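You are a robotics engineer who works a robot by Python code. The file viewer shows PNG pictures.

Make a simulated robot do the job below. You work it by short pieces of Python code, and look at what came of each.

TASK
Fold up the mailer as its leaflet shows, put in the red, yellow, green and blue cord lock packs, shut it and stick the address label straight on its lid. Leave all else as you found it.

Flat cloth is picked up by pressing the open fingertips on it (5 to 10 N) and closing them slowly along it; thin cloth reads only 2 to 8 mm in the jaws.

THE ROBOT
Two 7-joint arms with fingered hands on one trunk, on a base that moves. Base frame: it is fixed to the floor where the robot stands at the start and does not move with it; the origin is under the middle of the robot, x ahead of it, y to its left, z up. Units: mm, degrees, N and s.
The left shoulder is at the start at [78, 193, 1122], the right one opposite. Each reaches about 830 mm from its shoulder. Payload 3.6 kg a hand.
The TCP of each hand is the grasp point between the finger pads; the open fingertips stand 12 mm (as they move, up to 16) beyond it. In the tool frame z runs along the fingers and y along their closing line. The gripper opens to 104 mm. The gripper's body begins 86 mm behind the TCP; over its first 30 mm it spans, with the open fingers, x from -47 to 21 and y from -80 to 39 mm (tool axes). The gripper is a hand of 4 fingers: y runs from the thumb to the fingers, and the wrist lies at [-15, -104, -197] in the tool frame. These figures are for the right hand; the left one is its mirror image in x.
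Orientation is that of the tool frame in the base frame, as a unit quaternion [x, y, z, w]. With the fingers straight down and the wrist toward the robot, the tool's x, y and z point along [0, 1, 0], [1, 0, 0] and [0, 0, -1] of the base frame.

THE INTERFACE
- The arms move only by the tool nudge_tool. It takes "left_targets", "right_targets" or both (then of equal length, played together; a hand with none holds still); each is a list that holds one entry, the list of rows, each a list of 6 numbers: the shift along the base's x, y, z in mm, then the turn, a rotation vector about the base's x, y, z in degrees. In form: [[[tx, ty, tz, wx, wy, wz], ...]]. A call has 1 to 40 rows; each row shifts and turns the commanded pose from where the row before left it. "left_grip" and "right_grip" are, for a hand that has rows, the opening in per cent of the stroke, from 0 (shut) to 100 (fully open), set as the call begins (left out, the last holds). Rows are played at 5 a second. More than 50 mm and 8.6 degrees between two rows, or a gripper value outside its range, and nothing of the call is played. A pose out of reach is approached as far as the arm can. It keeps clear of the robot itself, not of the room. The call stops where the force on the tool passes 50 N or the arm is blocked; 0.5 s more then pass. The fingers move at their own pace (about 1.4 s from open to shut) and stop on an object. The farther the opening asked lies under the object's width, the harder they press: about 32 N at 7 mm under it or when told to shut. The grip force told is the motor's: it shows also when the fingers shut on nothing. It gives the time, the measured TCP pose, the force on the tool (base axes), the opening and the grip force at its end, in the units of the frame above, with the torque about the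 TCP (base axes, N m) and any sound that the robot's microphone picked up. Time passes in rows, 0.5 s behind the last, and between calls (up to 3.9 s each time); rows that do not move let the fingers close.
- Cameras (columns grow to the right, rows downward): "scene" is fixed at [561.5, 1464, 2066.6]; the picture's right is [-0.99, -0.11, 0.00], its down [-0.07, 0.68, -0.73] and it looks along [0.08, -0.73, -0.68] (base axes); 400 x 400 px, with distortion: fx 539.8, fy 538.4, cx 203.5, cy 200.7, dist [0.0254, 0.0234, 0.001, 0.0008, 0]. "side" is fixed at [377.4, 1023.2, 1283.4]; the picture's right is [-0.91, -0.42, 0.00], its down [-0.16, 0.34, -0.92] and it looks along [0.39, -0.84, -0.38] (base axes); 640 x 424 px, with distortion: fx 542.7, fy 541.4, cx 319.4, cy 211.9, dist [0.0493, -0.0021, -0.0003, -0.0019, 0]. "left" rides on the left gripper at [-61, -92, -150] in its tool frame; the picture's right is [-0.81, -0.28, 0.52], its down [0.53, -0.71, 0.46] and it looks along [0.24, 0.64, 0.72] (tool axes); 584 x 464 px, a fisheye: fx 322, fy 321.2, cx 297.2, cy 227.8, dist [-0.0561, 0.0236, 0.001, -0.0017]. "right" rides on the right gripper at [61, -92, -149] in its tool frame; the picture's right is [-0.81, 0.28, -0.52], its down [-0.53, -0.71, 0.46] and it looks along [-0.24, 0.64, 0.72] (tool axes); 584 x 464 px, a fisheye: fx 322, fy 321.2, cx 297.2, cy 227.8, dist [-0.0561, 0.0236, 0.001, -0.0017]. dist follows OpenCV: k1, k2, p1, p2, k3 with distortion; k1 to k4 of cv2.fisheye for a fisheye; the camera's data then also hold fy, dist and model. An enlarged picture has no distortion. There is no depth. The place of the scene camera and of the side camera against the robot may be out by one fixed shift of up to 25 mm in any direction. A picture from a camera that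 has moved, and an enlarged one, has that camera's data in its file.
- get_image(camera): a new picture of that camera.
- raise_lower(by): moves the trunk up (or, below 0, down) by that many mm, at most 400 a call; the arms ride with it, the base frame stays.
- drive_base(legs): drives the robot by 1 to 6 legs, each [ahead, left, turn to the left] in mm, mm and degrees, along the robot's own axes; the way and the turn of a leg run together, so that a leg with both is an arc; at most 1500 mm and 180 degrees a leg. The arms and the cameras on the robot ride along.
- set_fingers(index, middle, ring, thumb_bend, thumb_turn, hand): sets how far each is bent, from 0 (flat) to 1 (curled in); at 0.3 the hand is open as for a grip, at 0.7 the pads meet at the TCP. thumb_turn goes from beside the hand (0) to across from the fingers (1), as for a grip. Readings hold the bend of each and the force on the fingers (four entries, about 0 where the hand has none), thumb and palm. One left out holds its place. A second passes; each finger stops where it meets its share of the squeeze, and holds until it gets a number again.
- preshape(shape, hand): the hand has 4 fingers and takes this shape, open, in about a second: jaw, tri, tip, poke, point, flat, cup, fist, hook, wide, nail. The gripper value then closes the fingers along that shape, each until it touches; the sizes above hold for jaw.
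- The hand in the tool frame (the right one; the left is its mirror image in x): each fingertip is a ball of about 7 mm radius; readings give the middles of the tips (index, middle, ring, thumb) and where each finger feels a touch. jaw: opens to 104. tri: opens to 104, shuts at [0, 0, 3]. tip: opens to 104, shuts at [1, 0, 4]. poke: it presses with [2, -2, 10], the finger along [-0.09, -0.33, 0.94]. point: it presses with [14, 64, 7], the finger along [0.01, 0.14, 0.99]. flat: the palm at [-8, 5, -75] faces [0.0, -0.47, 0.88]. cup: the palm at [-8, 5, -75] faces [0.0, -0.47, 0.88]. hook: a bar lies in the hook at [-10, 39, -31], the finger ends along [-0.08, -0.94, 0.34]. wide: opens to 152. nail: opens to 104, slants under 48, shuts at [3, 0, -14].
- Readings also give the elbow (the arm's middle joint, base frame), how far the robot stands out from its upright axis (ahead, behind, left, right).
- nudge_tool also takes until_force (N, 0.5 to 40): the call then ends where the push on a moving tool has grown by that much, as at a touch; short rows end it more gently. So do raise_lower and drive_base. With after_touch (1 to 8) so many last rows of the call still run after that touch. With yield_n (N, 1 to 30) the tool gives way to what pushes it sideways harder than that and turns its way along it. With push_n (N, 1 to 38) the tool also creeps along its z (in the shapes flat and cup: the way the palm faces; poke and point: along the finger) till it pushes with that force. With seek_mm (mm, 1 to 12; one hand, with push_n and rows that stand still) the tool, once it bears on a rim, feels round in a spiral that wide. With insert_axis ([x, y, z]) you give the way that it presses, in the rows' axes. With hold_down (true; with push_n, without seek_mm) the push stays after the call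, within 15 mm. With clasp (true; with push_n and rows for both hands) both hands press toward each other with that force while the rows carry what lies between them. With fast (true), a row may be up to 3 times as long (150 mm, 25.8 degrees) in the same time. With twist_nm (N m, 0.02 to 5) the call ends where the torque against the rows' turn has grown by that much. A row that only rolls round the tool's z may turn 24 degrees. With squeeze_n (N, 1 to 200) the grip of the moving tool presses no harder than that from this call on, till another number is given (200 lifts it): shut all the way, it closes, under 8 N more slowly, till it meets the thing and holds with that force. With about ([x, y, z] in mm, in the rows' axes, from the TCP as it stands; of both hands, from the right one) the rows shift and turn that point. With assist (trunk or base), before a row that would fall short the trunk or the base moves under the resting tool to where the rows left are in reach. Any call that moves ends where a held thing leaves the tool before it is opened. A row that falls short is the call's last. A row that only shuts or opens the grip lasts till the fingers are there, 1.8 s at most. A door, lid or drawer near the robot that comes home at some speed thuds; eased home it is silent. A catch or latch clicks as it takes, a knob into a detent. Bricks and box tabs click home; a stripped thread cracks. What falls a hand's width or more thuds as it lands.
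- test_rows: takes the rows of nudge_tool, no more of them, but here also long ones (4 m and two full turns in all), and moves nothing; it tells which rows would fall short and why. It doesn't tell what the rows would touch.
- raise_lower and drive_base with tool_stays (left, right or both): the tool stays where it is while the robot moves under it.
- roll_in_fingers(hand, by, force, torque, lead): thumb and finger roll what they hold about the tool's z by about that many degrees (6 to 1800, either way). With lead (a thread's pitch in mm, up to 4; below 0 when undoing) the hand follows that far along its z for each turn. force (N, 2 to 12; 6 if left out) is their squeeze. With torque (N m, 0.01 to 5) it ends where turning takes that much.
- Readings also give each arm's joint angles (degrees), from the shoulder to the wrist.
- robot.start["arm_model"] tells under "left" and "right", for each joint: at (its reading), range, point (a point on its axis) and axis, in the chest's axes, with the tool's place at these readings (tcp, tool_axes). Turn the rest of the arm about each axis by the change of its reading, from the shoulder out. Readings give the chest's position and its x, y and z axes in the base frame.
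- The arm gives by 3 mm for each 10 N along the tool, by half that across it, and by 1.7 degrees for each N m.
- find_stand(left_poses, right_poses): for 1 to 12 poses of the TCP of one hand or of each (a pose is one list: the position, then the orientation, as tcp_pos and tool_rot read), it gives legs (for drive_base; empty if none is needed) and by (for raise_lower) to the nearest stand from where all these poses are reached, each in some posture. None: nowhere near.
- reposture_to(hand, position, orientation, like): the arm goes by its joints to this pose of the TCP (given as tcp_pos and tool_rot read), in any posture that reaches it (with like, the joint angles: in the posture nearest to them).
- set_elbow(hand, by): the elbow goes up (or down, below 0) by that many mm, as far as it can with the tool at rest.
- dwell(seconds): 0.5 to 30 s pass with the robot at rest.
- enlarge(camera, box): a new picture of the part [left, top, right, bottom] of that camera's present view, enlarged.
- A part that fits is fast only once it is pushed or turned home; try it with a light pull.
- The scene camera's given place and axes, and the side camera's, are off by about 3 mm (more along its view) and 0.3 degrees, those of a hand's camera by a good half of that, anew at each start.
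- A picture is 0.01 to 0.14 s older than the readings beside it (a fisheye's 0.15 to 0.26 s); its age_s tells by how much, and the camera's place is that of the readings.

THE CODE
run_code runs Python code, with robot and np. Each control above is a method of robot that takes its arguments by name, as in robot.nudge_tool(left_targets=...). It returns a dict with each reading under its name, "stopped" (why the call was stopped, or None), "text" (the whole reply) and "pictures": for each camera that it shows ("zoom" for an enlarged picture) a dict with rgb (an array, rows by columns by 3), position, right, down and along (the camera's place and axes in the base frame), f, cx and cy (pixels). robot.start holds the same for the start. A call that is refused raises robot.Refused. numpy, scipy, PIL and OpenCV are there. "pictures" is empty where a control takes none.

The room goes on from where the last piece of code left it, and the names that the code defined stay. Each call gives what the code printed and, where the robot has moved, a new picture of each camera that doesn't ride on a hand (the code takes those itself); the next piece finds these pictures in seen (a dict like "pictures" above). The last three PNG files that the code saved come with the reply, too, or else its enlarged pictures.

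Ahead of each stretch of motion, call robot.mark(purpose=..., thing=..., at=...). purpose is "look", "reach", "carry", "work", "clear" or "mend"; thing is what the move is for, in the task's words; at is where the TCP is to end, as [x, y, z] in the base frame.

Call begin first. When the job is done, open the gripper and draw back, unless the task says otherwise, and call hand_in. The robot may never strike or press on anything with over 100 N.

Request:
begin()

```text
The code runs in /workdir/runs/start0.
time_s: 0.0
left_tcp_pos: [361.7, 370.1, 1076.3]
left_tool_rot: [0.707, 0.708, 0.0, 0.0]
left_contact_force: [1.0, 0.2, 0.1]
left_ft_torque: [0.0, 0.01, -0.02]
left_gripper_width: 103.5
left_finger_force: 0.1
left_shape: jaw
left_bend: [0.3, 0.3, 0.3, 0.3, 0.97]
left_finger forces: [0.0, 0.0, 0.0, 0.1, 0.0, 0.0]
left_fingertips: [[-5.7, 58.3, 2.9], [11.5, 58.9, 3.7], [28.4, 59.8, 0.2], [-0.2, -59.4, 2.8]]
left_joint angles: [26.6, 76.0, 51.4, 130.7, 87.8, -103.4, 30.3]
left_elbow: [91.8, 499.4, 1066.9]
right_tcp_pos: [355.4, 17.3, 1103.5]
right_tool_rot: [0.708, 0.707, 0.0, 0.0]
right_contact_force: [0.2, 0.1, 0.0]
right_ft_torque: [-0.01, 0.03, 0.02]
right_gripper_width: 103.7
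right_finger_force: 0.1
right_shape: jaw
right_bend: [0.3, 0.3, 0.3, 0.3, 0.97]
right_finger forces: [0.0, 0.0, 0.0, 0.0, 0.1, 0.0]
right_fingertips: [[6.0, 58.1, 3.5], [-10.7, 59.0, 4.7], [-28.0, 58.7, 0.0], [0.5, -59.7, 2.0]]
right_joint angles: [140.8, 16.2, -65.9, 127.9, -92.4, 115.2, -72.4]
right_elbow: [363.0, -254.4, 1234.8]
trunk travel left (down, up): [-354.0, 182.0]
robot x, y, heading: [1.9, -0.5, 0.1]
stands out: [440.0, 272.0, 570.0, 327.0]
chest position: [61.7, -0.0, 1131.7]
chest axes: [[0.8538, 0.0, -0.5206], [0.0, 1.0, 0.0], [0.5206, 0.0, 0.8538]]
at 0 s; pictures: scene, side
```

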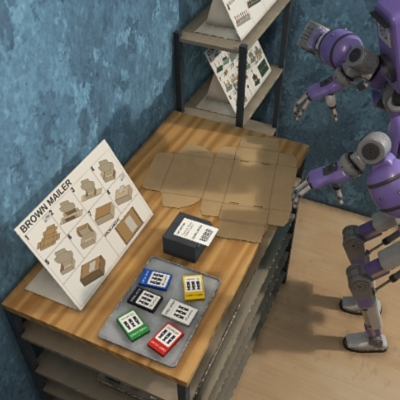

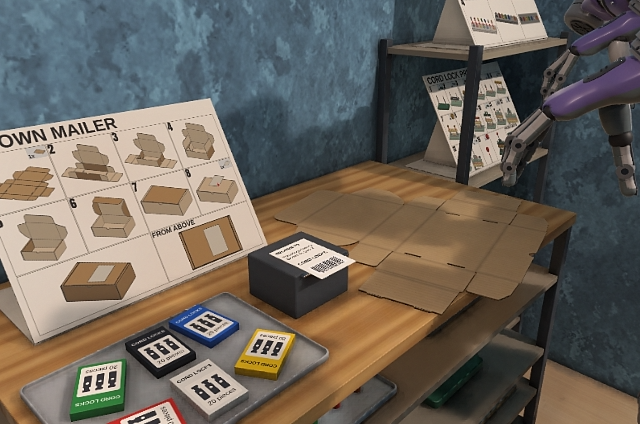

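```python
from PIL import Image
import cv2
def sv(p,name,sc=1):
    im=Image.fromarray(p['rgb'])
    if sc!=1: im=im.resize((int(im.width*sc),int(im.height*sc)),Image.LANCZOS)
    im.save(name)
def zoom(cam,box,name,sc=1):
    r=robot.enlarge(camera=cam,box=box)
    p=r['pictures']['zoom']
    sv(p,name,sc)
    print(name,p['rgb'].shape,{k:v for k,v in p.items() if k!='rgb'})
    return p
z1=zoom('side',[0,110,140,250],'a.png')
z2=zoom('side',[110,100,260,250],'b.png')
z3=zoom('side',[0,190,140,330],'c.png')
print(robot.start.keys())
print(robot.start['arm_model'])
```

```text
a.png (422, 640, 3) {'position': array([ 377.4, 1023.2, 1283.4]), 'right': array([-0.9064, -0.4225,  0.    ]), 'down': array([-0.1607,  0.3448, -0.9248]), 'along': array([ 0.3907, -0.8382, -0.3804]), 'f': 1646.0, 'cx': 972.1, 'cy': 307.1, 'age_s': 0.032}
b.png (422, 640, 3) {'position': array([ 377.4, 1023.2, 1283.4]), 'right': array([-0.9064, -0.4225,  0.    ]), 'down': array([-0.1607,  0.3448, -0.9248]), 'along': array([ 0.3907, -0.8382, -0.3804]), 'f': 1529.0, 'cx': 695.4, 'cy': 314.9, 'age_s': 0.032}
c.png (422, 640, 3) {'position': array([ 377.4, 1023.2, 1283.4]), 'right': array([-0.9064, -0.4225,  0.    ]), 'down': array([-0.1607,  0.3448, -0.9248]), 'along': array([ 0.3907, -0.8382, -0.3804]), 'f': 1647.0, 'cx': 972.6, 'cy': 66.1, 'age_s': 0.032}
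dict_keys(['stopped', 'text', 'time_s', 'left_tcp_pos', 'left_tool_rot', 'left_contact_force', 'left_ft_torque', 'left_gripper_width', 'left_finger_force', 'left_shape', 'left_bend', 'left_finger forces', 'left_fingertips', 'left_joint angles', 'left_elbow', 'right_tcp_pos', 'right_tool_rot', 'right_contact_force', 'right_ft_torque', 'right_gripper_width', 'right_finger_force', 'right_shape', 'right_bend', 'right_finger forces', 'right_fingertips', 'right_joint angles', 'right_elbow', 'trunk travel left (down, up)', 'robot x, y, heading', 'stands out', 'chest position', 'chest axes', 'pictures', 'arm_model'])
{'left': {'at': [26.62, 76.04, 51.44, 130.73, 87.79, -103.4, 30.26], 'range': [[-66.0, 170.0], [-23.0, 147.0], [-147.0, 147.0], [2.0, 144.0], [-164.0, 164.0], [-115.0, 115.0], [-172.0, 172.0]], 'point': [[20.0, 124.6, 0.0], [20.0, 192.6, 0.0], [30.1, 283.4, -20.2], [60.1, 500.9, -39.4], [75.2, 480.7, 53.9], [93.7, 384.7, 223.6], [144.8, 384.7, 203.4]], 'axis': [[0.0, -1.0, 0.0], [0.894, 0.0, 0.4481], [-0.1081, -0.9705, 0.2157], [0.9701, -0.1504, -0.1904], [-0.094, 0.4903, -0.8665], [-0.186, -0.8637, -0.4685], [-0.9296, 0.0003, 0.3686]], 'slides': [False, False, False, False, False, False, False], 'tcp': [285.5, 369.7, 109.6], 'tool_axes': [[0.0003, 1.0, 0.0001], [0.8538, -0.0003, 0.5206], [0.5206, -0.0001, -0.8538]]}, 'right': {'at': [140.77, 16.24, -65.93, 127.89, -92.37, 115.16, -72.43], 'range': [[-66.0, 170.0], [-23.0, 147.0], [-147.0, 147.0], [2.0, 144.0], [-164.0, 164.0], [-115.0, 115.0], [-172.0, 172.0]], 'point': [[20.0, -124.6, 0.0], [20.0, -192.6, 0.0], [76.8, -218.8, 69.6], [204.9, -254.3, 245.3], [170.6, -165.4, 261.6], [73.6, 3.7, 242.6], [124.8, 3.6, 222.3]], 'axis': [[0.0, -1.0, 0.0], [0.7746, 0.0, -0.6324], [0.6072, -0.2796, 0.7437], [-0.7794, -0.3916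, 0.4891], [-0.4948, 0.8635, -0.0972], [-0.3518, -0.3013, -0.8863], [0.9296, -0.0012, -0.3686]], 'slides': [False, False, False, False, False, False, False], 'tcp': [265.5, 18.4, 128.6], 'tool_axes': [[0.0013, 1.0, 0.0001], [0.8538, -0.0011, 0.5206], [0.5206, -0.0006, -0.8538]]}}
at 0 s; pictures: a.png, b.png, c.png
```

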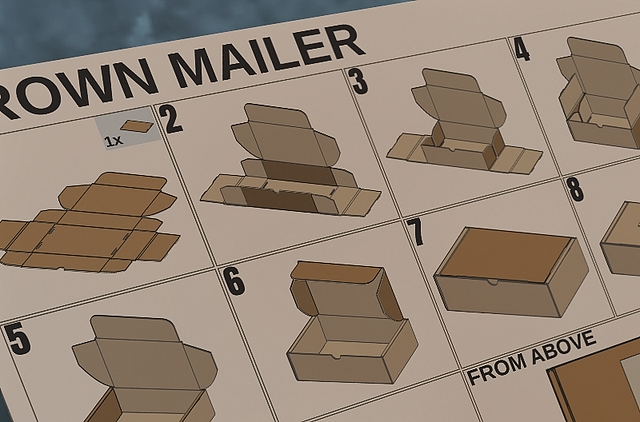

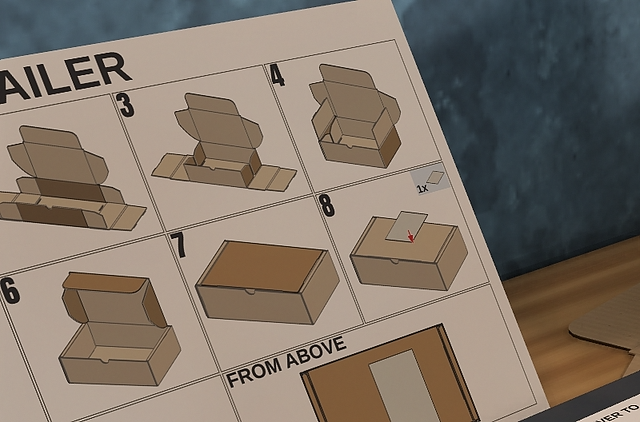

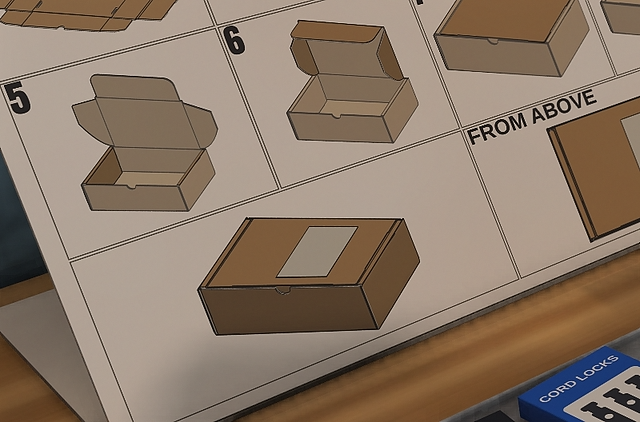

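```python
z1=zoom('side',[0,135,110,205],'a.png',2)
z2=zoom('side',[115,115,225,185],'b.png',2)
z3=zoom('side',[150,165,260,275],'c.png',2)
```

```text
a.png (422, 640, 3) {'position': array([ 377.4, 1023.2, 1283.4]), 'right': array([-0.9064, -0.4225,  0.    ]), 'down': array([-0.1607,  0.3448, -0.9248]), 'along': array([ 0.3907, -0.8382, -0.3804]), 'f': 3273.8, 'cx': 1889.9, 'cy': 461.7, 'age_s': 0.032}
b.png (422, 640, 3) {'position': array([ 377.4, 1023.2, 1283.4]), 'right': array([-0.9064, -0.4225,  0.    ]), 'down': array([-0.1607,  0.3448, -0.9248]), 'along': array([ 0.3907, -0.8382, -0.3804]), 'f': 3199.0, 'cx': 1193.9, 'cy': 575.0, 'age_s': 0.032}
c.png (422, 640, 3) {'position': array([ 377.4, 1023.2, 1283.4]), 'right': array([-0.9064, -0.4225,  0.    ]), 'down': array([-0.1607,  0.3448, -0.9248]), 'along': array([ 0.3907, -0.8382, -0.3804]), 'f': 2082.1, 'cx': 756.6, 'cy': 180.1, 'age_s': 0.032}
at 0 s; pictures: a.png, b.png, c.png
```

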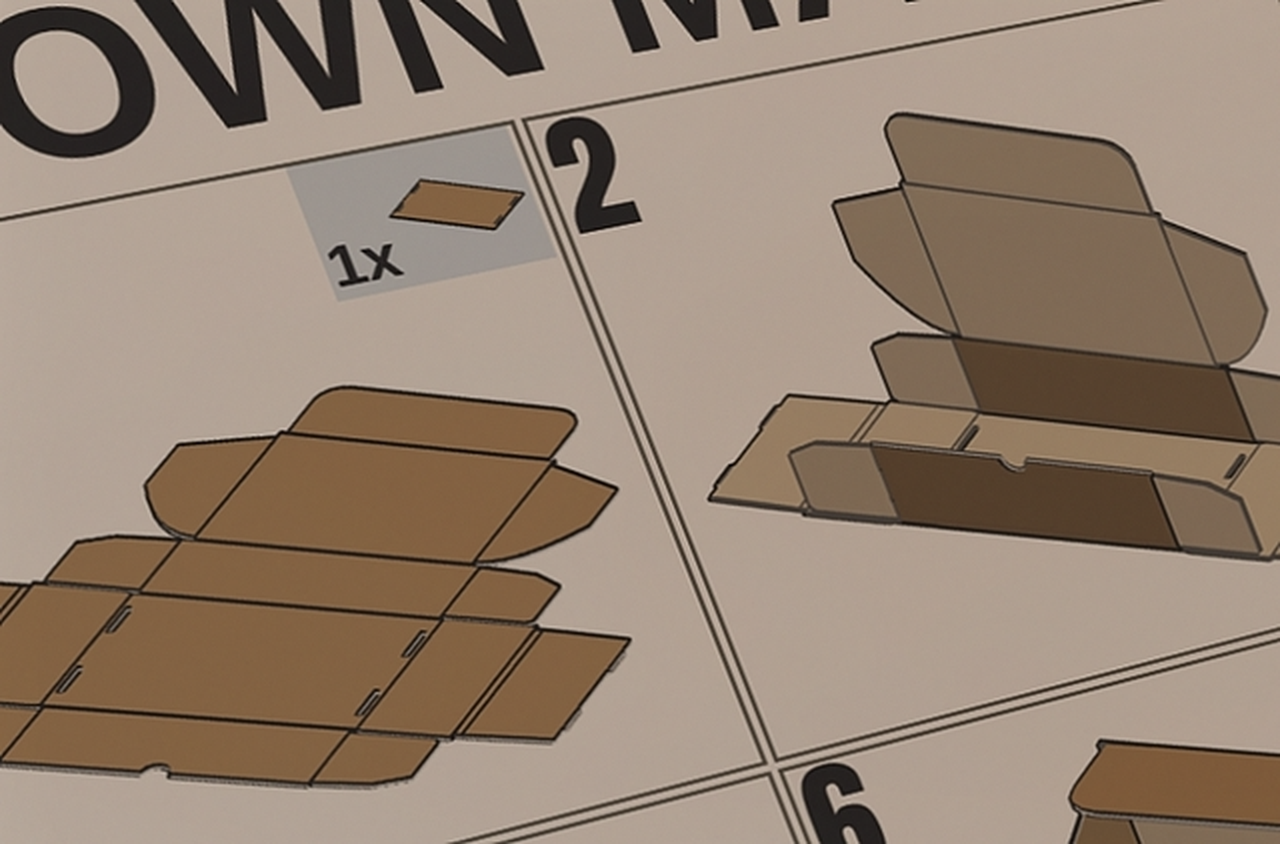

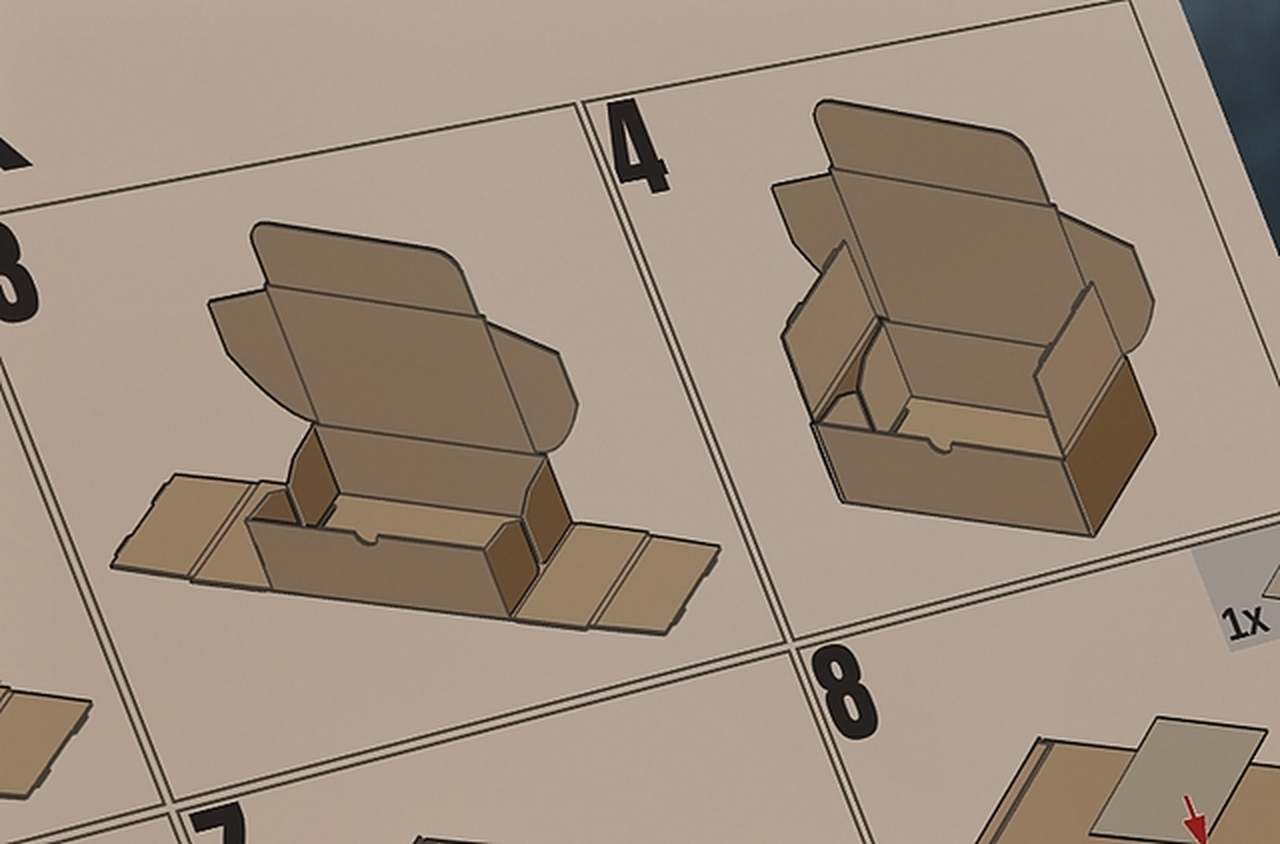

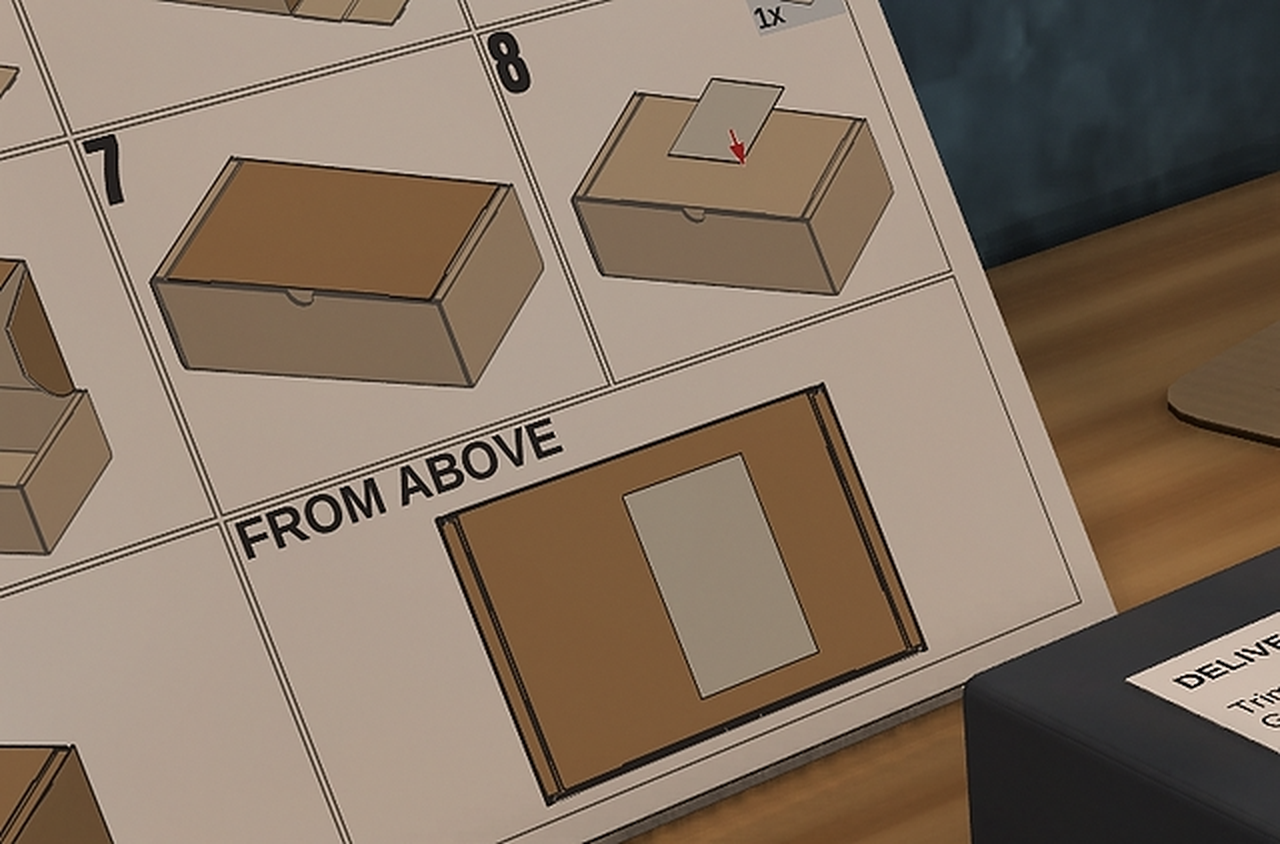

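```python
z1=zoom('side',[265,175,565,325],'a.png',2)
z2=zoom('scene',[135,120,315,260],'b.png',2)
z3=zoom('side',[240,220,370,325],'c.png',2)
```

```text
a.png (422, 640, 3) {'position': array([ 377.4, 1023.2, 1283.4]), 'right': array([-0.9064, -0.4225,  0.    ]), 'down': array([-0.1607,  0.3448, -0.9248]), 'along': array([ 0.3907, -0.8382, -0.3804]), 'f': 1165.2, 'cx': 116.5, 'cy': 129.3, 'age_s': 0.032}
b.png (400, 400, 3) {'position': array([ 561.5, 1464. , 2066.6]), 'right': array([-0.9944, -0.1059,  0.    ]), 'down': array([-0.072 ,  0.6757, -0.7337]), 'along': array([ 0.0777, -0.7296, -0.6795]), 'f': 1201.0, 'cx': 152.2, 'cy': 223.9, 'age_s': 0.026}
c.png (422, 640, 3) {'position': array([ 377.4, 1023.2, 1283.4]), 'right': array([-0.9064, -0.4225,  0.    ]), 'down': array([-0.1607,  0.3448, -0.9248]), 'along': array([ 0.3907, -0.8382, -0.3804]), 'f': 2182.2, 'cx': 377.4, 'cy': -32.7, 'age_s': 0.032}
at 0 s; pictures: a.png, b.png, c.png
```

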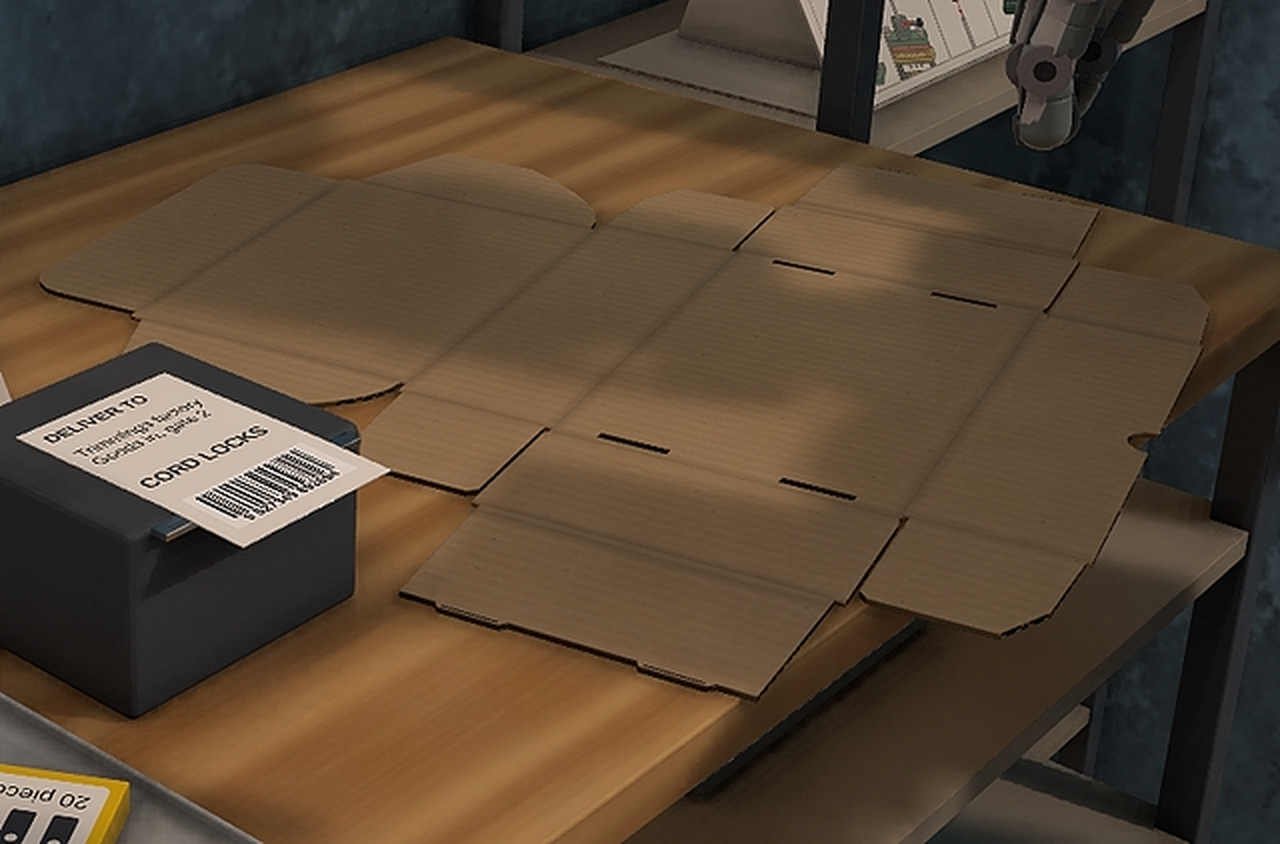

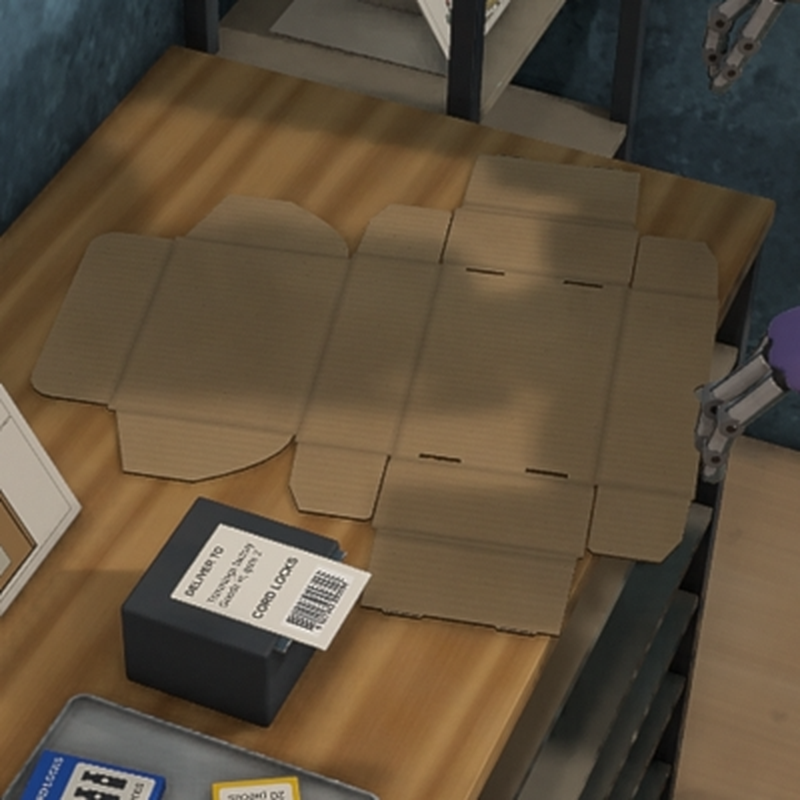

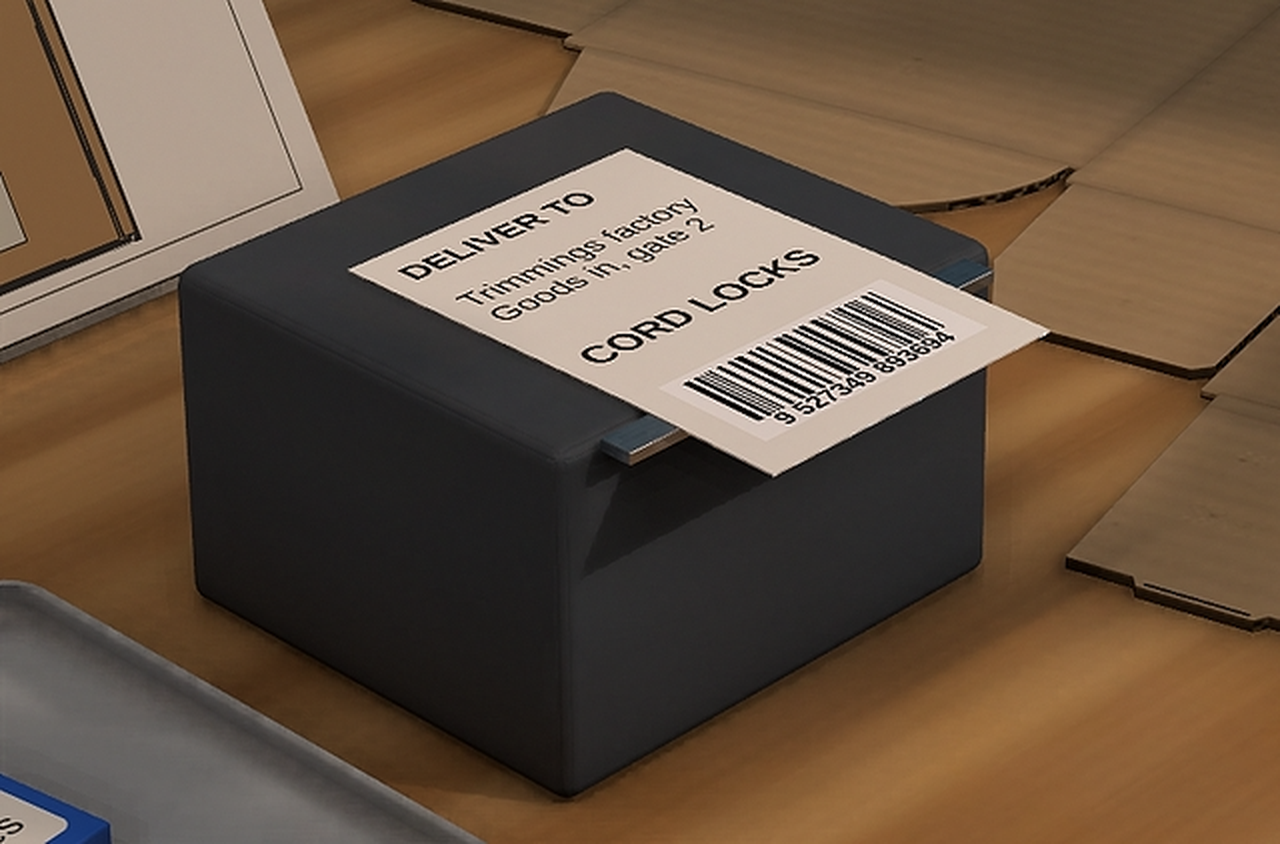

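```python
def gi(cam,name=None,sc=1):
    p=robot.get_image(camera=cam)['pictures'][cam]
    if name: sv(p,name,sc)
    return p
pl=gi('left','a.png',2);pr=gi('right','b.png',2)
for p in (pl,pr): print({k:v for k,v in p.items() if k!='rgb'})
z=zoom('scene',[90,200,240,380],'c.png',2)
```

```text
{'position': array([ 271.6,  308.8, 1227.1]), 'right': array([-0.2755, -0.8103, -0.5172]), 'down': array([-0.7131,  0.5331, -0.4553]), 'along': array([ 0.6446,  0.2435, -0.7247]), 'f': 322.0, 'cx': 297.2, 'cy': 227.8, 'fy': 321.2, 'dist': array([-0.0561,  0.0236,  0.001 , -0.0017]), 'model': 'fisheye', 'age_s': 0.25}
{'position': array([ 265.4,   79.6, 1252.3]), 'right': array([ 0.2747, -0.81  ,  0.5182]), 'down': array([-0.7128, -0.5332, -0.4556]), 'along': array([ 0.6453, -0.2442, -0.7239]), 'f': 322.0, 'cx': 297.2, 'cy': 227.8, 'fy': 321.2, 'dist': array([-0.0561,  0.0236,  0.001 , -0.0017]), 'model': 'fisheye', 'age_s': 0.215}
c.png (400, 400, 3) {'position': array([ 561.5, 1464. , 2066.6]), 'right': array([-0.9944, -0.1059,  0.    ]), 'down': array([-0.072 ,  0.6757, -0.7337]), 'along': array([ 0.0777, -0.7296, -0.6795]), 'f': 1201.0, 'cx': 285.5, 'cy': 1.5, 'age_s': 0.026}
at 0 s; pictures: a.png, b.png, c.png
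```

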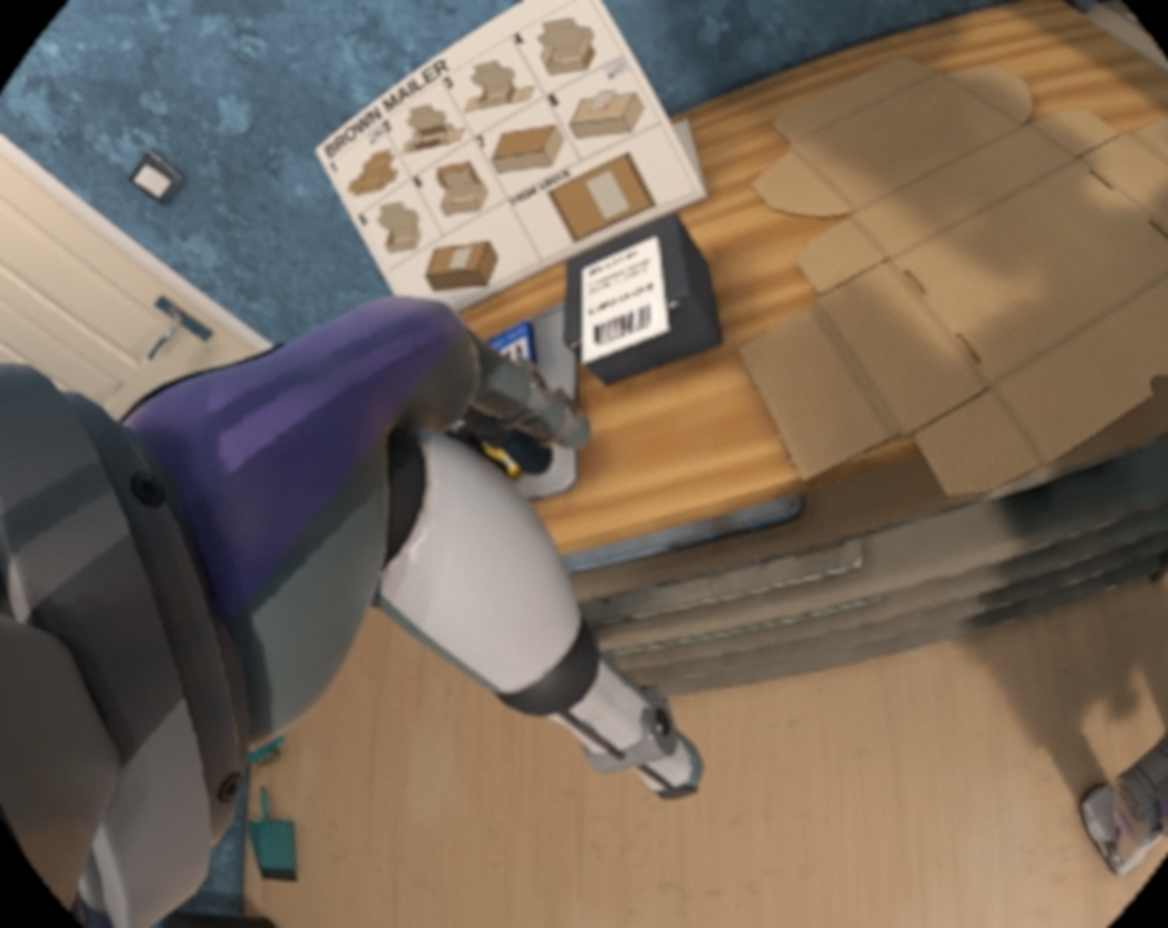

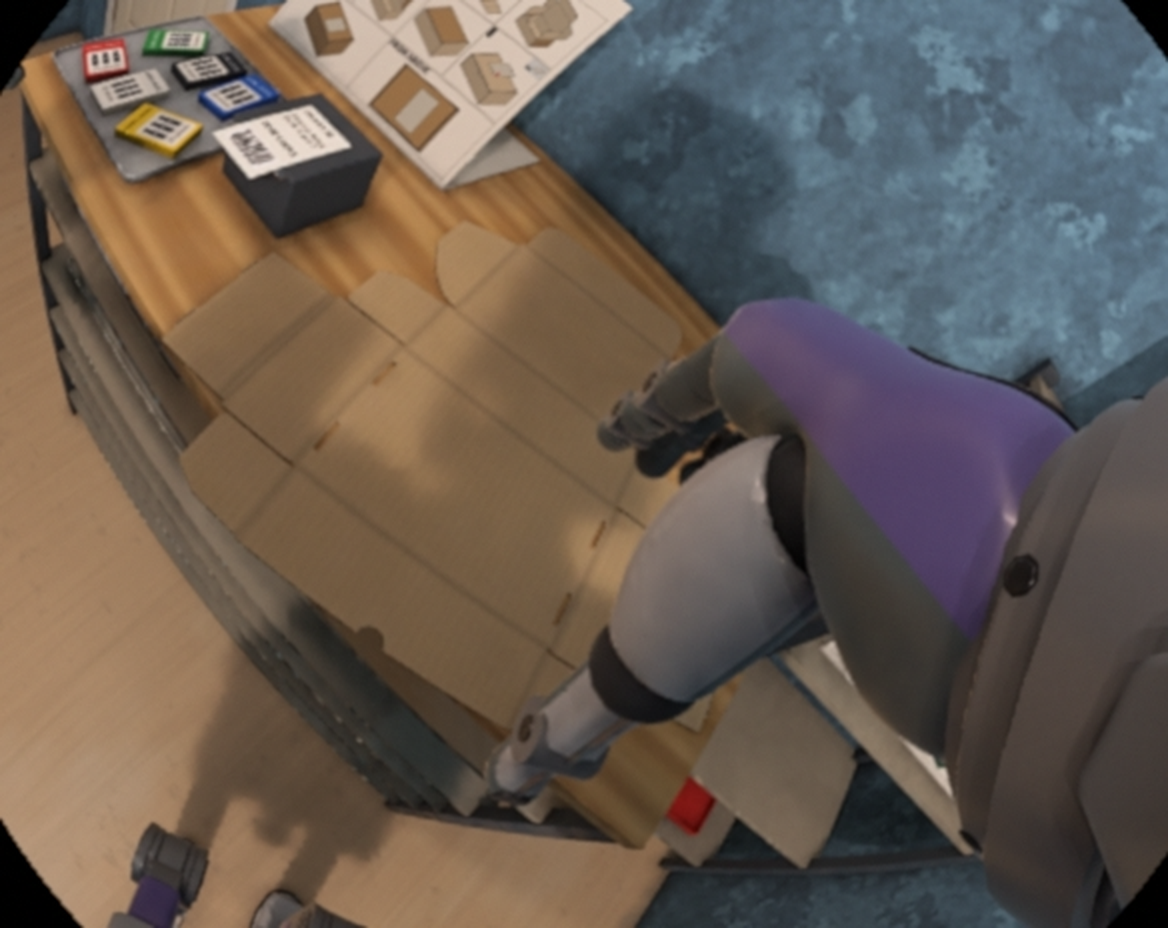

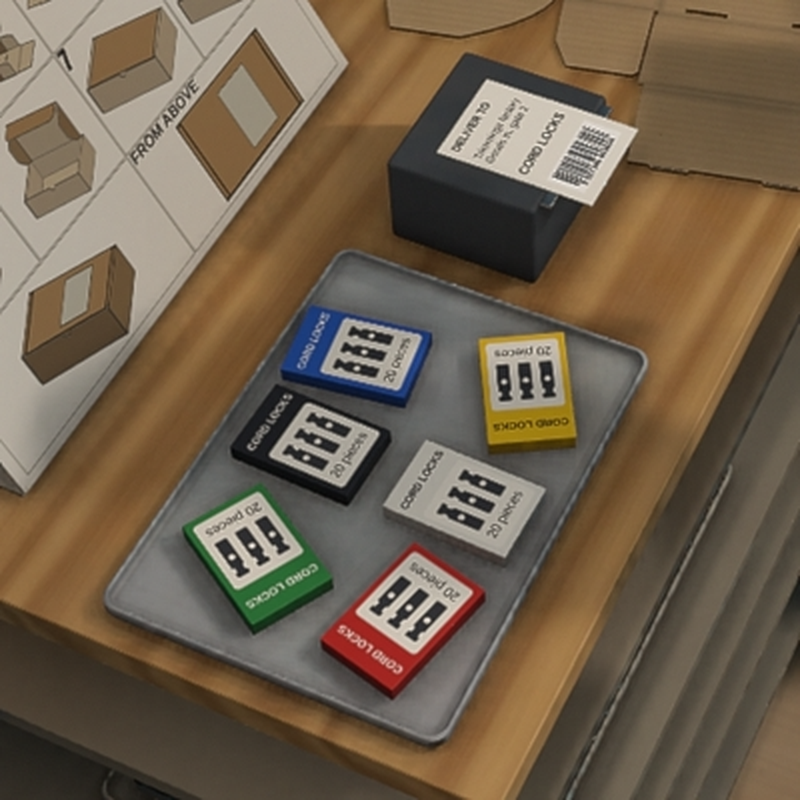

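```python
from scipy.spatial.transform import Rotation as Rot
from scipy.optimize import least_squares
np.set_printoptions(precision=1,suppress=True,linewidth=160)
def ray(p,u,v):
    fy=p.get('fy',p['f'])
    if p.get('model')=='fisheye':
        K=np.array([[p['f'],0,p['cx']],[0,fy,p['cy']],[0,0,1.]])
        xy=cv2.fisheye.undistortPoints(np.array([[[u,v]]],float),K,np.array(p['dist'],float))[0,0]
    elif 'dist' in p:
        K=np.array([[p['f'],0,p['cx']],[0,fy,p['cy']],[0,0,1.]])
        xy=cv2.undistortPoints(np.array([[[u,v]]],float),K,np.array(p['dist'],float))[0,0]
    else: xy=np.array([(u-p['cx'])/p['f'],(v-p['cy'])/fy])
    d=xy[0]*np.array(p['right'])+xy[1]*np.array(p['down'])+np.array(p['along'])
    return np.array(p['position'],float),d/np.linalg.norm(d)
def proj(p,X):
    X=np.atleast_2d(np.array(X,float))-np.array(p['position'])
    c=np.stack([X@np.array(p['right']),X@np.array(p['down']),X@np.array(p['along'])],1)
    fy=p.get('fy',p['f'])
    if p.get('model')=='fisheye':
        r=np.hypot(c[:,0],c[:,1]); th=np.arctan2(r,c[:,2]); k=p['dist']
        td=th*(1+k[0]*th**2+k[1]*th**4+k[2]*th**6+k[3]*th**8)
        x=td*c[:,0]/np.maximum(r,1e-9); y=td*c[:,1]/np.maximum(r,1e-9)
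    else:
        x=c[:,0]/c[:,2];y=c[:,1]/c[:,2]
        if 'dist' in p:
            k1,k2,p1,p2,k3=p['dist'];r2=x*x+y*y
            g=1+k1*r2+k2*r2**2+k3*r2**3
            x,y=x*g+2*p1*x*y+p2*(r2+2*x*x),y*g+p1*(r2+2*y*y)+2*p2*x*y
    return np.stack([p['f']*x+p['cx'],fy*y+p['cy']],1)
def onz(p,u,v,z):
    o,d=ray(p,u,v); return o+d*(z-o[2])/d[2]
def tri(rays):
    A=np.zeros((3,3));b=np.zeros(3)
    for o,d in rays:
        M=np.eye(3)-np.outer(d,d);A+=M;b+=M@o
    X=np.linalg.solve(A,b)
    return X,[round(float(np.linalg.norm(np.cross(X-o,d))),1) for o,d in rays]
def h(u,v,s=2): return ((u+.5)/s-.5,(v+.5)/s-.5)
zs=robot.enlarge(camera='side',box=[265,175,565,325])['pictures']['zoom']
zc=robot.enlarge(camera='scene',box=[135,120,315,260])['pictures']['zoom']
pts={ 'FL':dict(s=(903,519),c=(595,486),l=(988,388),r=(291,463)),
      'BL':dict(s=(547,429),c=(388,456),l=(889,259),r=(403,344)),
      'BR':dict(s=(736,250),c=(443,263),l=(1079,158),r=(618,509)),
      'FR':dict(s=(1047,311),c=(631,286),r=(552,653)),
      'innerLB':dict(s=(400,594),l=(740,349),r=(274,253)),
      'innerLF':dict(s=(757,696),c=(558,634),l=(805,478),r=(163,337)),
      'slotL1':dict(s=(634,443),c=(440,458),l=(914,282),r=(385,373)),
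      'slotL2':dict(s=(818,489),c=(546,472),l=(968,348),r=(326,435)),
      'slotR1':dict(s=(803,267),c=(485,271),l=(1101,179),r=(599,533)),
      'slotR2':dict(s=(964,299),c=(583,284),r=(563,608)),
      'hingeL':dict(s=(402,385),c=(296,437),l=(850,213),r=(452,305)),
}
P=dict(s=zs,c=zc,l=pl,r=pr)
for k,v in pts.items():
    a=[ray(P[c],*h(*v[c])) for c in v if c in 'sc']; b=[ray(P[c],*h(*v[c])) for c in v if c in 'lr']
    print(k, tri(a) if len(a)>1 else None, tri(b) if len(b)>1 else None, tri(a+b))
```

```text
FL (array([483.6, 149.3, 824.9]), [0.4, 0.4]) (array([477.7, 151.8, 825.5]), [0.5, 0.5]) (array([481.2, 150.8, 824.3]), [2.8, 2.7, 2.1, 3.4])
BL (array([640.1, 133.6, 825.6]), [0.2, 0.2]) (array([629.3, 135.8, 829.2]), [0.1, 0.1]) (array([637.7, 134.1, 823.8]), [3.0, 2.8, 2.9, 4.0])
BR (array([ 613.8, -102. ,  828.1]), [0.5, 0.5]) (array([ 609.2, -103.3,  824.3]), [0.2, 0.2]) (array([ 612.5, -105.3,  824. ]), [3.4, 1.7, 2.2, 2.9])
FR (array([458.1, -90.3, 826.8]), [0.2, 0.2]) None (array([456.8, -90.6, 825.6]), [1.6, 1.6, 3.1])
innerLB None (array([640. , 289.6, 824.4]), [0.7, 0.7]) (array([645.3, 290.3, 821.5]), [4.0, 1.5, 3.0])
innerLF (array([507. , 303.1, 824.7]), [0.7, 0.7]) (array([500.5, 302.9, 827.4]), [0.1, 0.1]) (array([504.9, 303.5, 823.8]), [2.6, 1.9, 2.1, 2.8])
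slotL1 (array([600.8, 133.4, 827.1]), [0.4, 0.4]) (array([596.9, 133.6, 824. ]), [0.7, 0.7]) (array([599.3, 132.8, 824.7]), [2.8, 2.0, 1.6, 3.1])
slotL2 (array([520.6, 137.8, 824.8]), [0.4, 0.4]) (array([514.1, 142.1, 826.4]), [0.7, 0.7]) (array([518. , 140.9, 825.1]), [2.6, 3.1, 2.0, 3.7])
slotR1 (array([578.4, -97.8, 826.2]), [0.1, 0.1]) (array([572.1, -91.9, 828.1]), [0.2, 0.2]) (array([576.5, -95.2, 825.8]), [2.0, 2.6, 2.3, 2.6])
slotR2 (array([497.3, -89.1, 826.5]), [0.2, 0.2]) None (array([495.9, -86.5, 826.8]), [1.3, 2.1, 3.3])
hingeL (array([711.7, 123.4, 828.4]), [0.8, 0.8]) (array([710.4, 123.1, 822.4]), [0.5, 0.5]) (array([710.6, 122.5, 825.4]), [3.0, 2.3, 2.2, 2.8])
at 0 s; pictures: 014_zoom.png, 015_zoom.png
```

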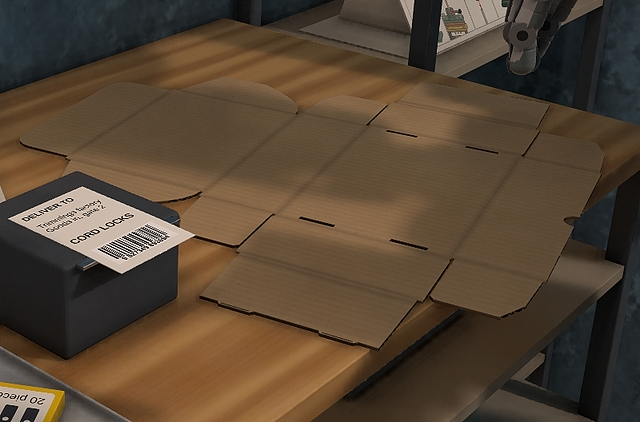

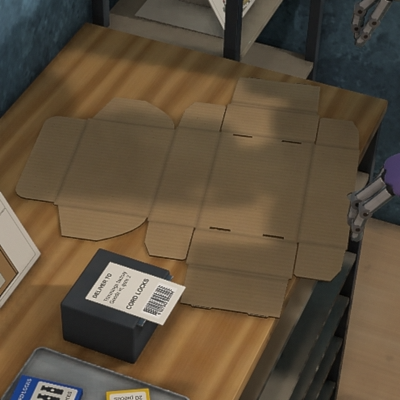

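```python
SH=np.array([-5.5,1.5,0.])
def fix(p):
    q=dict(p); q['position']=np.array(p['position'],float)+SH; return q
def ez(cam,box):
    p=robot.enlarge(camera=cam,box=box)['pictures']['zoom']
    return fix(p) if cam in('side','scene') else p
def ortho(ps,z,xr,yr,s=2.0,grid=50,O=np.zeros(2),ang=0):
    # picture: up = +x, left = +y
    xs=np.arange(xr[1],xr[0],-1/s); ys=np.arange(yr[1],yr[0],-1/s)
    Xg,Yg=np.meshgrid(xs,ys,indexing='ij')
    c,sn=np.cos(np.radians(ang)),np.sin(np.radians(ang))
    W=np.stack([O[0]+c*Xg-sn*Yg,O[1]+sn*Xg+c*Yg,np.full_like(Xg,z)],-1).reshape(-1,3)
    out=np.zeros(Xg.shape+(3,),np.uint8)
    for p in ps:
        uv=proj(p,W).reshape(Xg.shape+(2,)).astype(np.float32)
        im=cv2.remap(p['rgb'],uv[...,0],uv[...,1],cv2.INTER_CUBIC)
        H_,W_=p['rgb'].shape[:2]
        m=(uv[...,0]>1)&(uv[...,0]<W_-2)&(uv[...,1]>1)&(uv[...,1]<H_-2)
        out[m]=im[m]
    out=np.clip((out/255.)**0.7*255,0,255).astype(np.uint8).copy()
    if grid:
        for x in range(int(np.ceil(xr[0]/grid))*grid,int(xr[1])+1,grid):
            r=int(round((xr[1]-x)*s)); cv2.putText(out,str(x),(2,r-2),0,0.45,(255,255,0),1)
            for y in range(int(np.ceil(yr[0]/grid))*grid,int(yr[1])+1,grid):
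                cc=int(round((yr[1]-y)*s)); cv2.drawMarker(out,(cc,r),(0,255,255),cv2.MARKER_CROSS,7,1)
        for y in range(int(np.ceil(yr[0]/grid))*grid,int(yr[1])+1,grid):
            cc=int(round((yr[1]-y)*s)); cv2.putText(out,str(y),(cc+2,12),0,0.45,(255,255,0),1)
    return out
tiles=[ez('side',[x,y,x+110,y+73]) for x in (262,350,440) for y in (175,215,255)]
tiles_c=[ez('scene',[x,y,x+75,y+75]) for x in (130,185,240) for y in (120,180)]
o=ortho(tiles,826,(370,970),(-300,340),2)
Image.fromarray(o).save('a.png')
o=ortho(tiles_c,826,(370,970),(-300,340),2)
Image.fromarray(o).save('b.png')
```

```text
at 0 s; pictures: a.png, b.png
```

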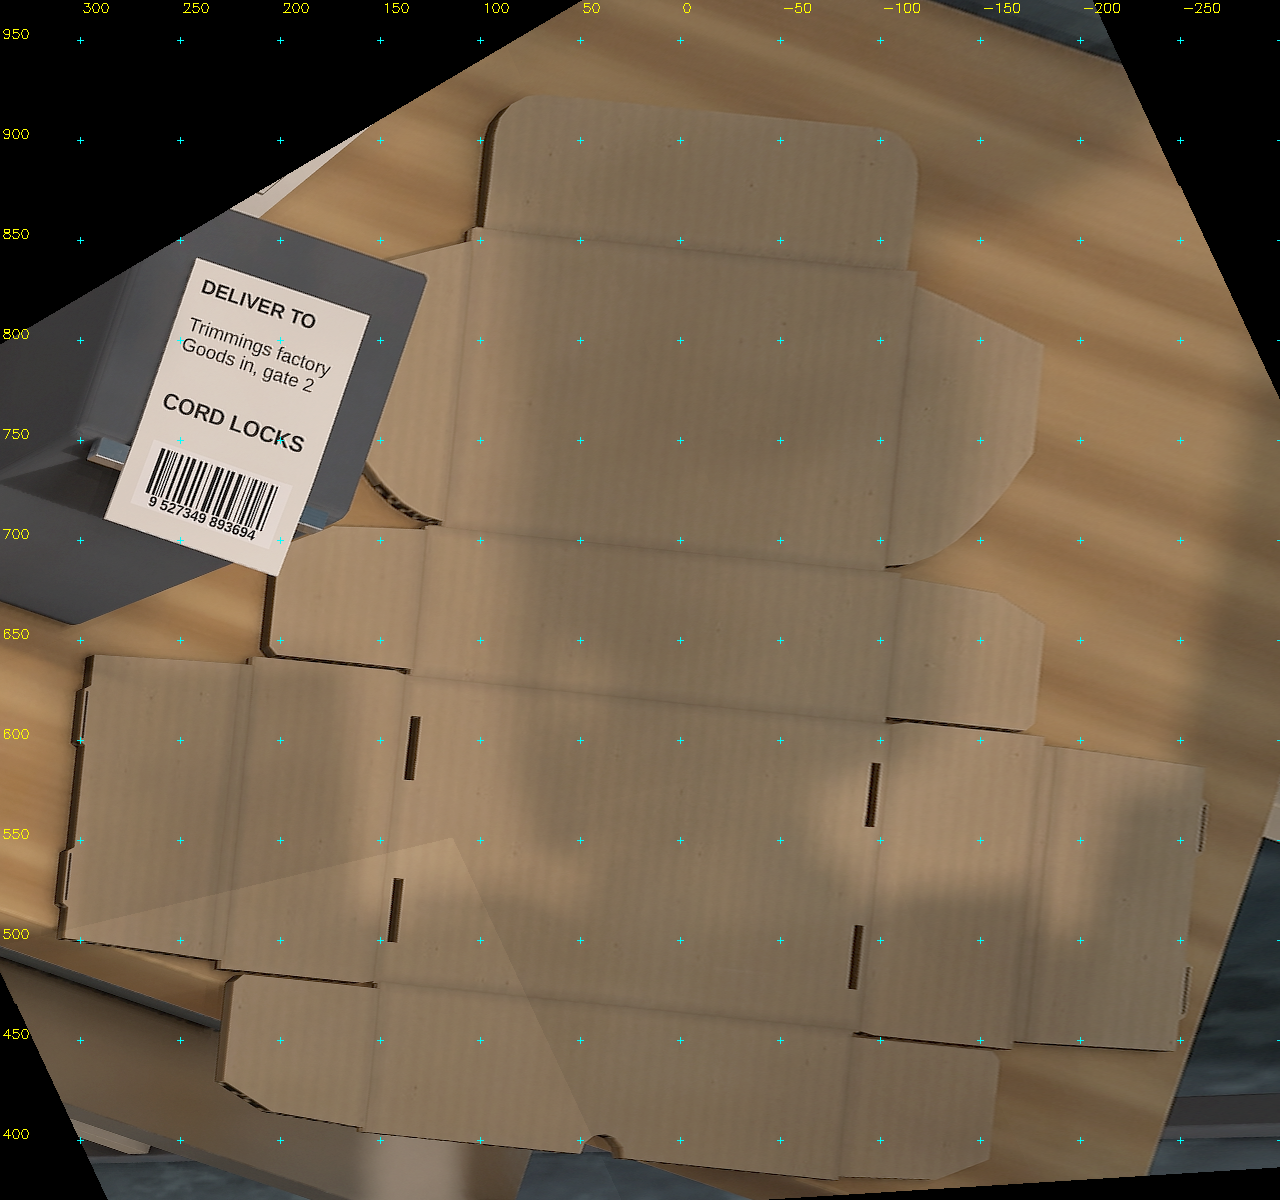

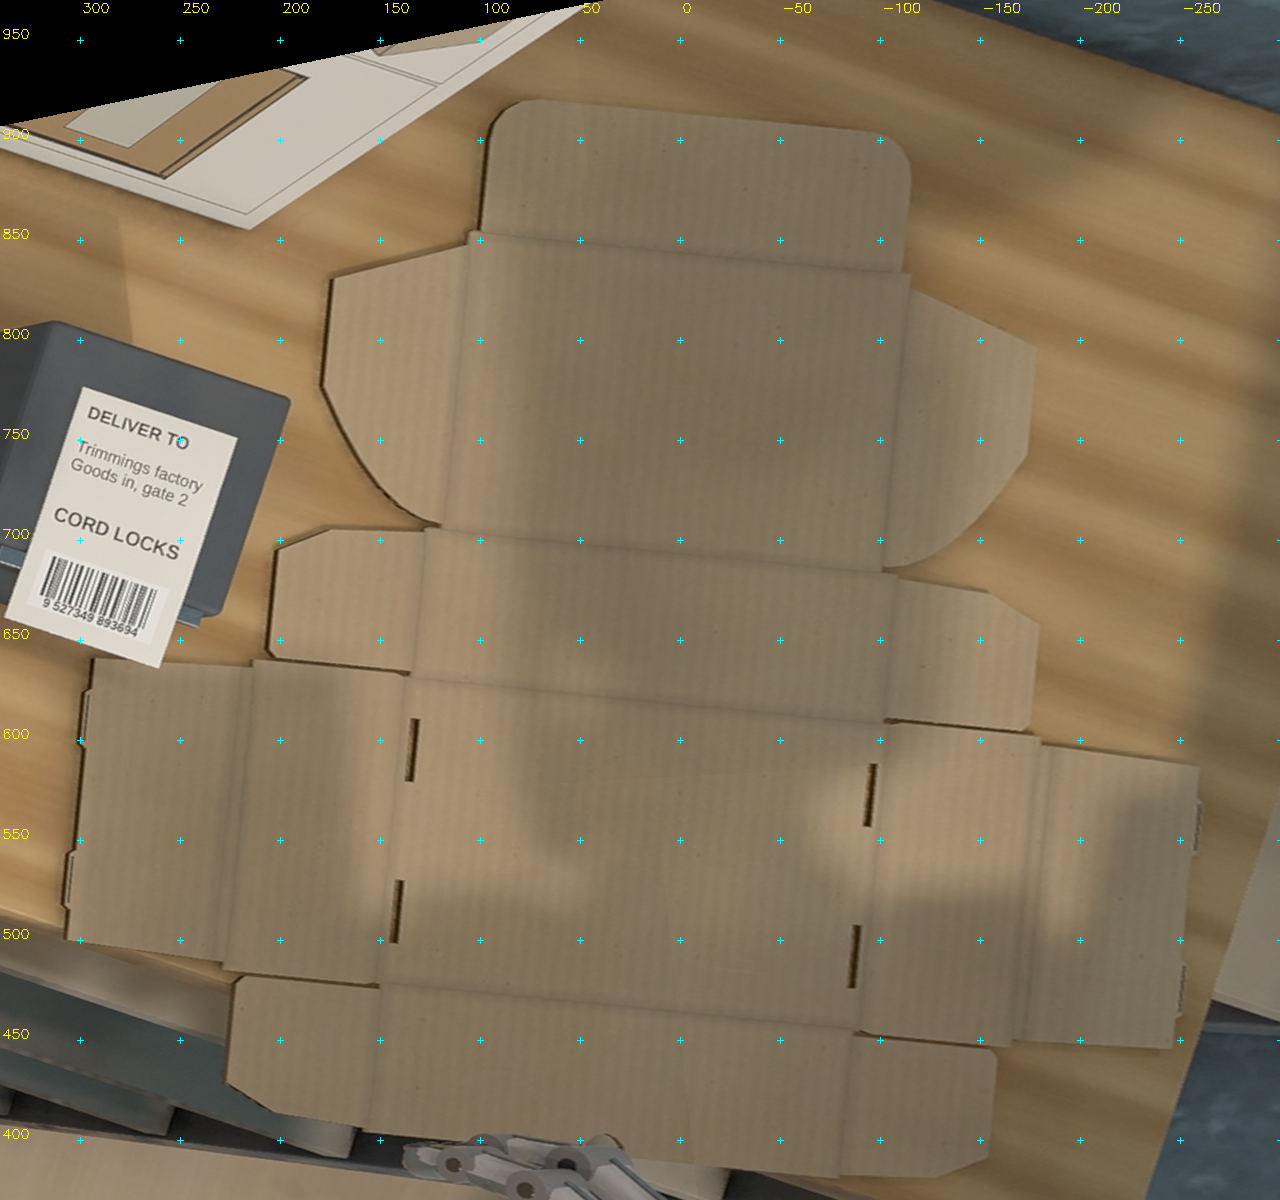

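```python
BO=np.array([543.3,23.0]);BA=-5.65
o=ortho(tiles_c,826,(-170,400),(-300,300),2,grid=20,O=BO,ang=BA)
Image.fromarray(o).save('a.png')
big=[ez('scene',[x,y,x+140,y+140]) for x in (0,100,200) for y in (90,180,260)]
o=ortho(big,823,(300,1250),(-400,900),1,grid=50)
Image.fromarray(o).save('b.png')
sv(ez('scene',[150,0,400,250]),'c.png',2.5)
```

```text
at 0 s; pictures: a.png, b.png, c.png
```

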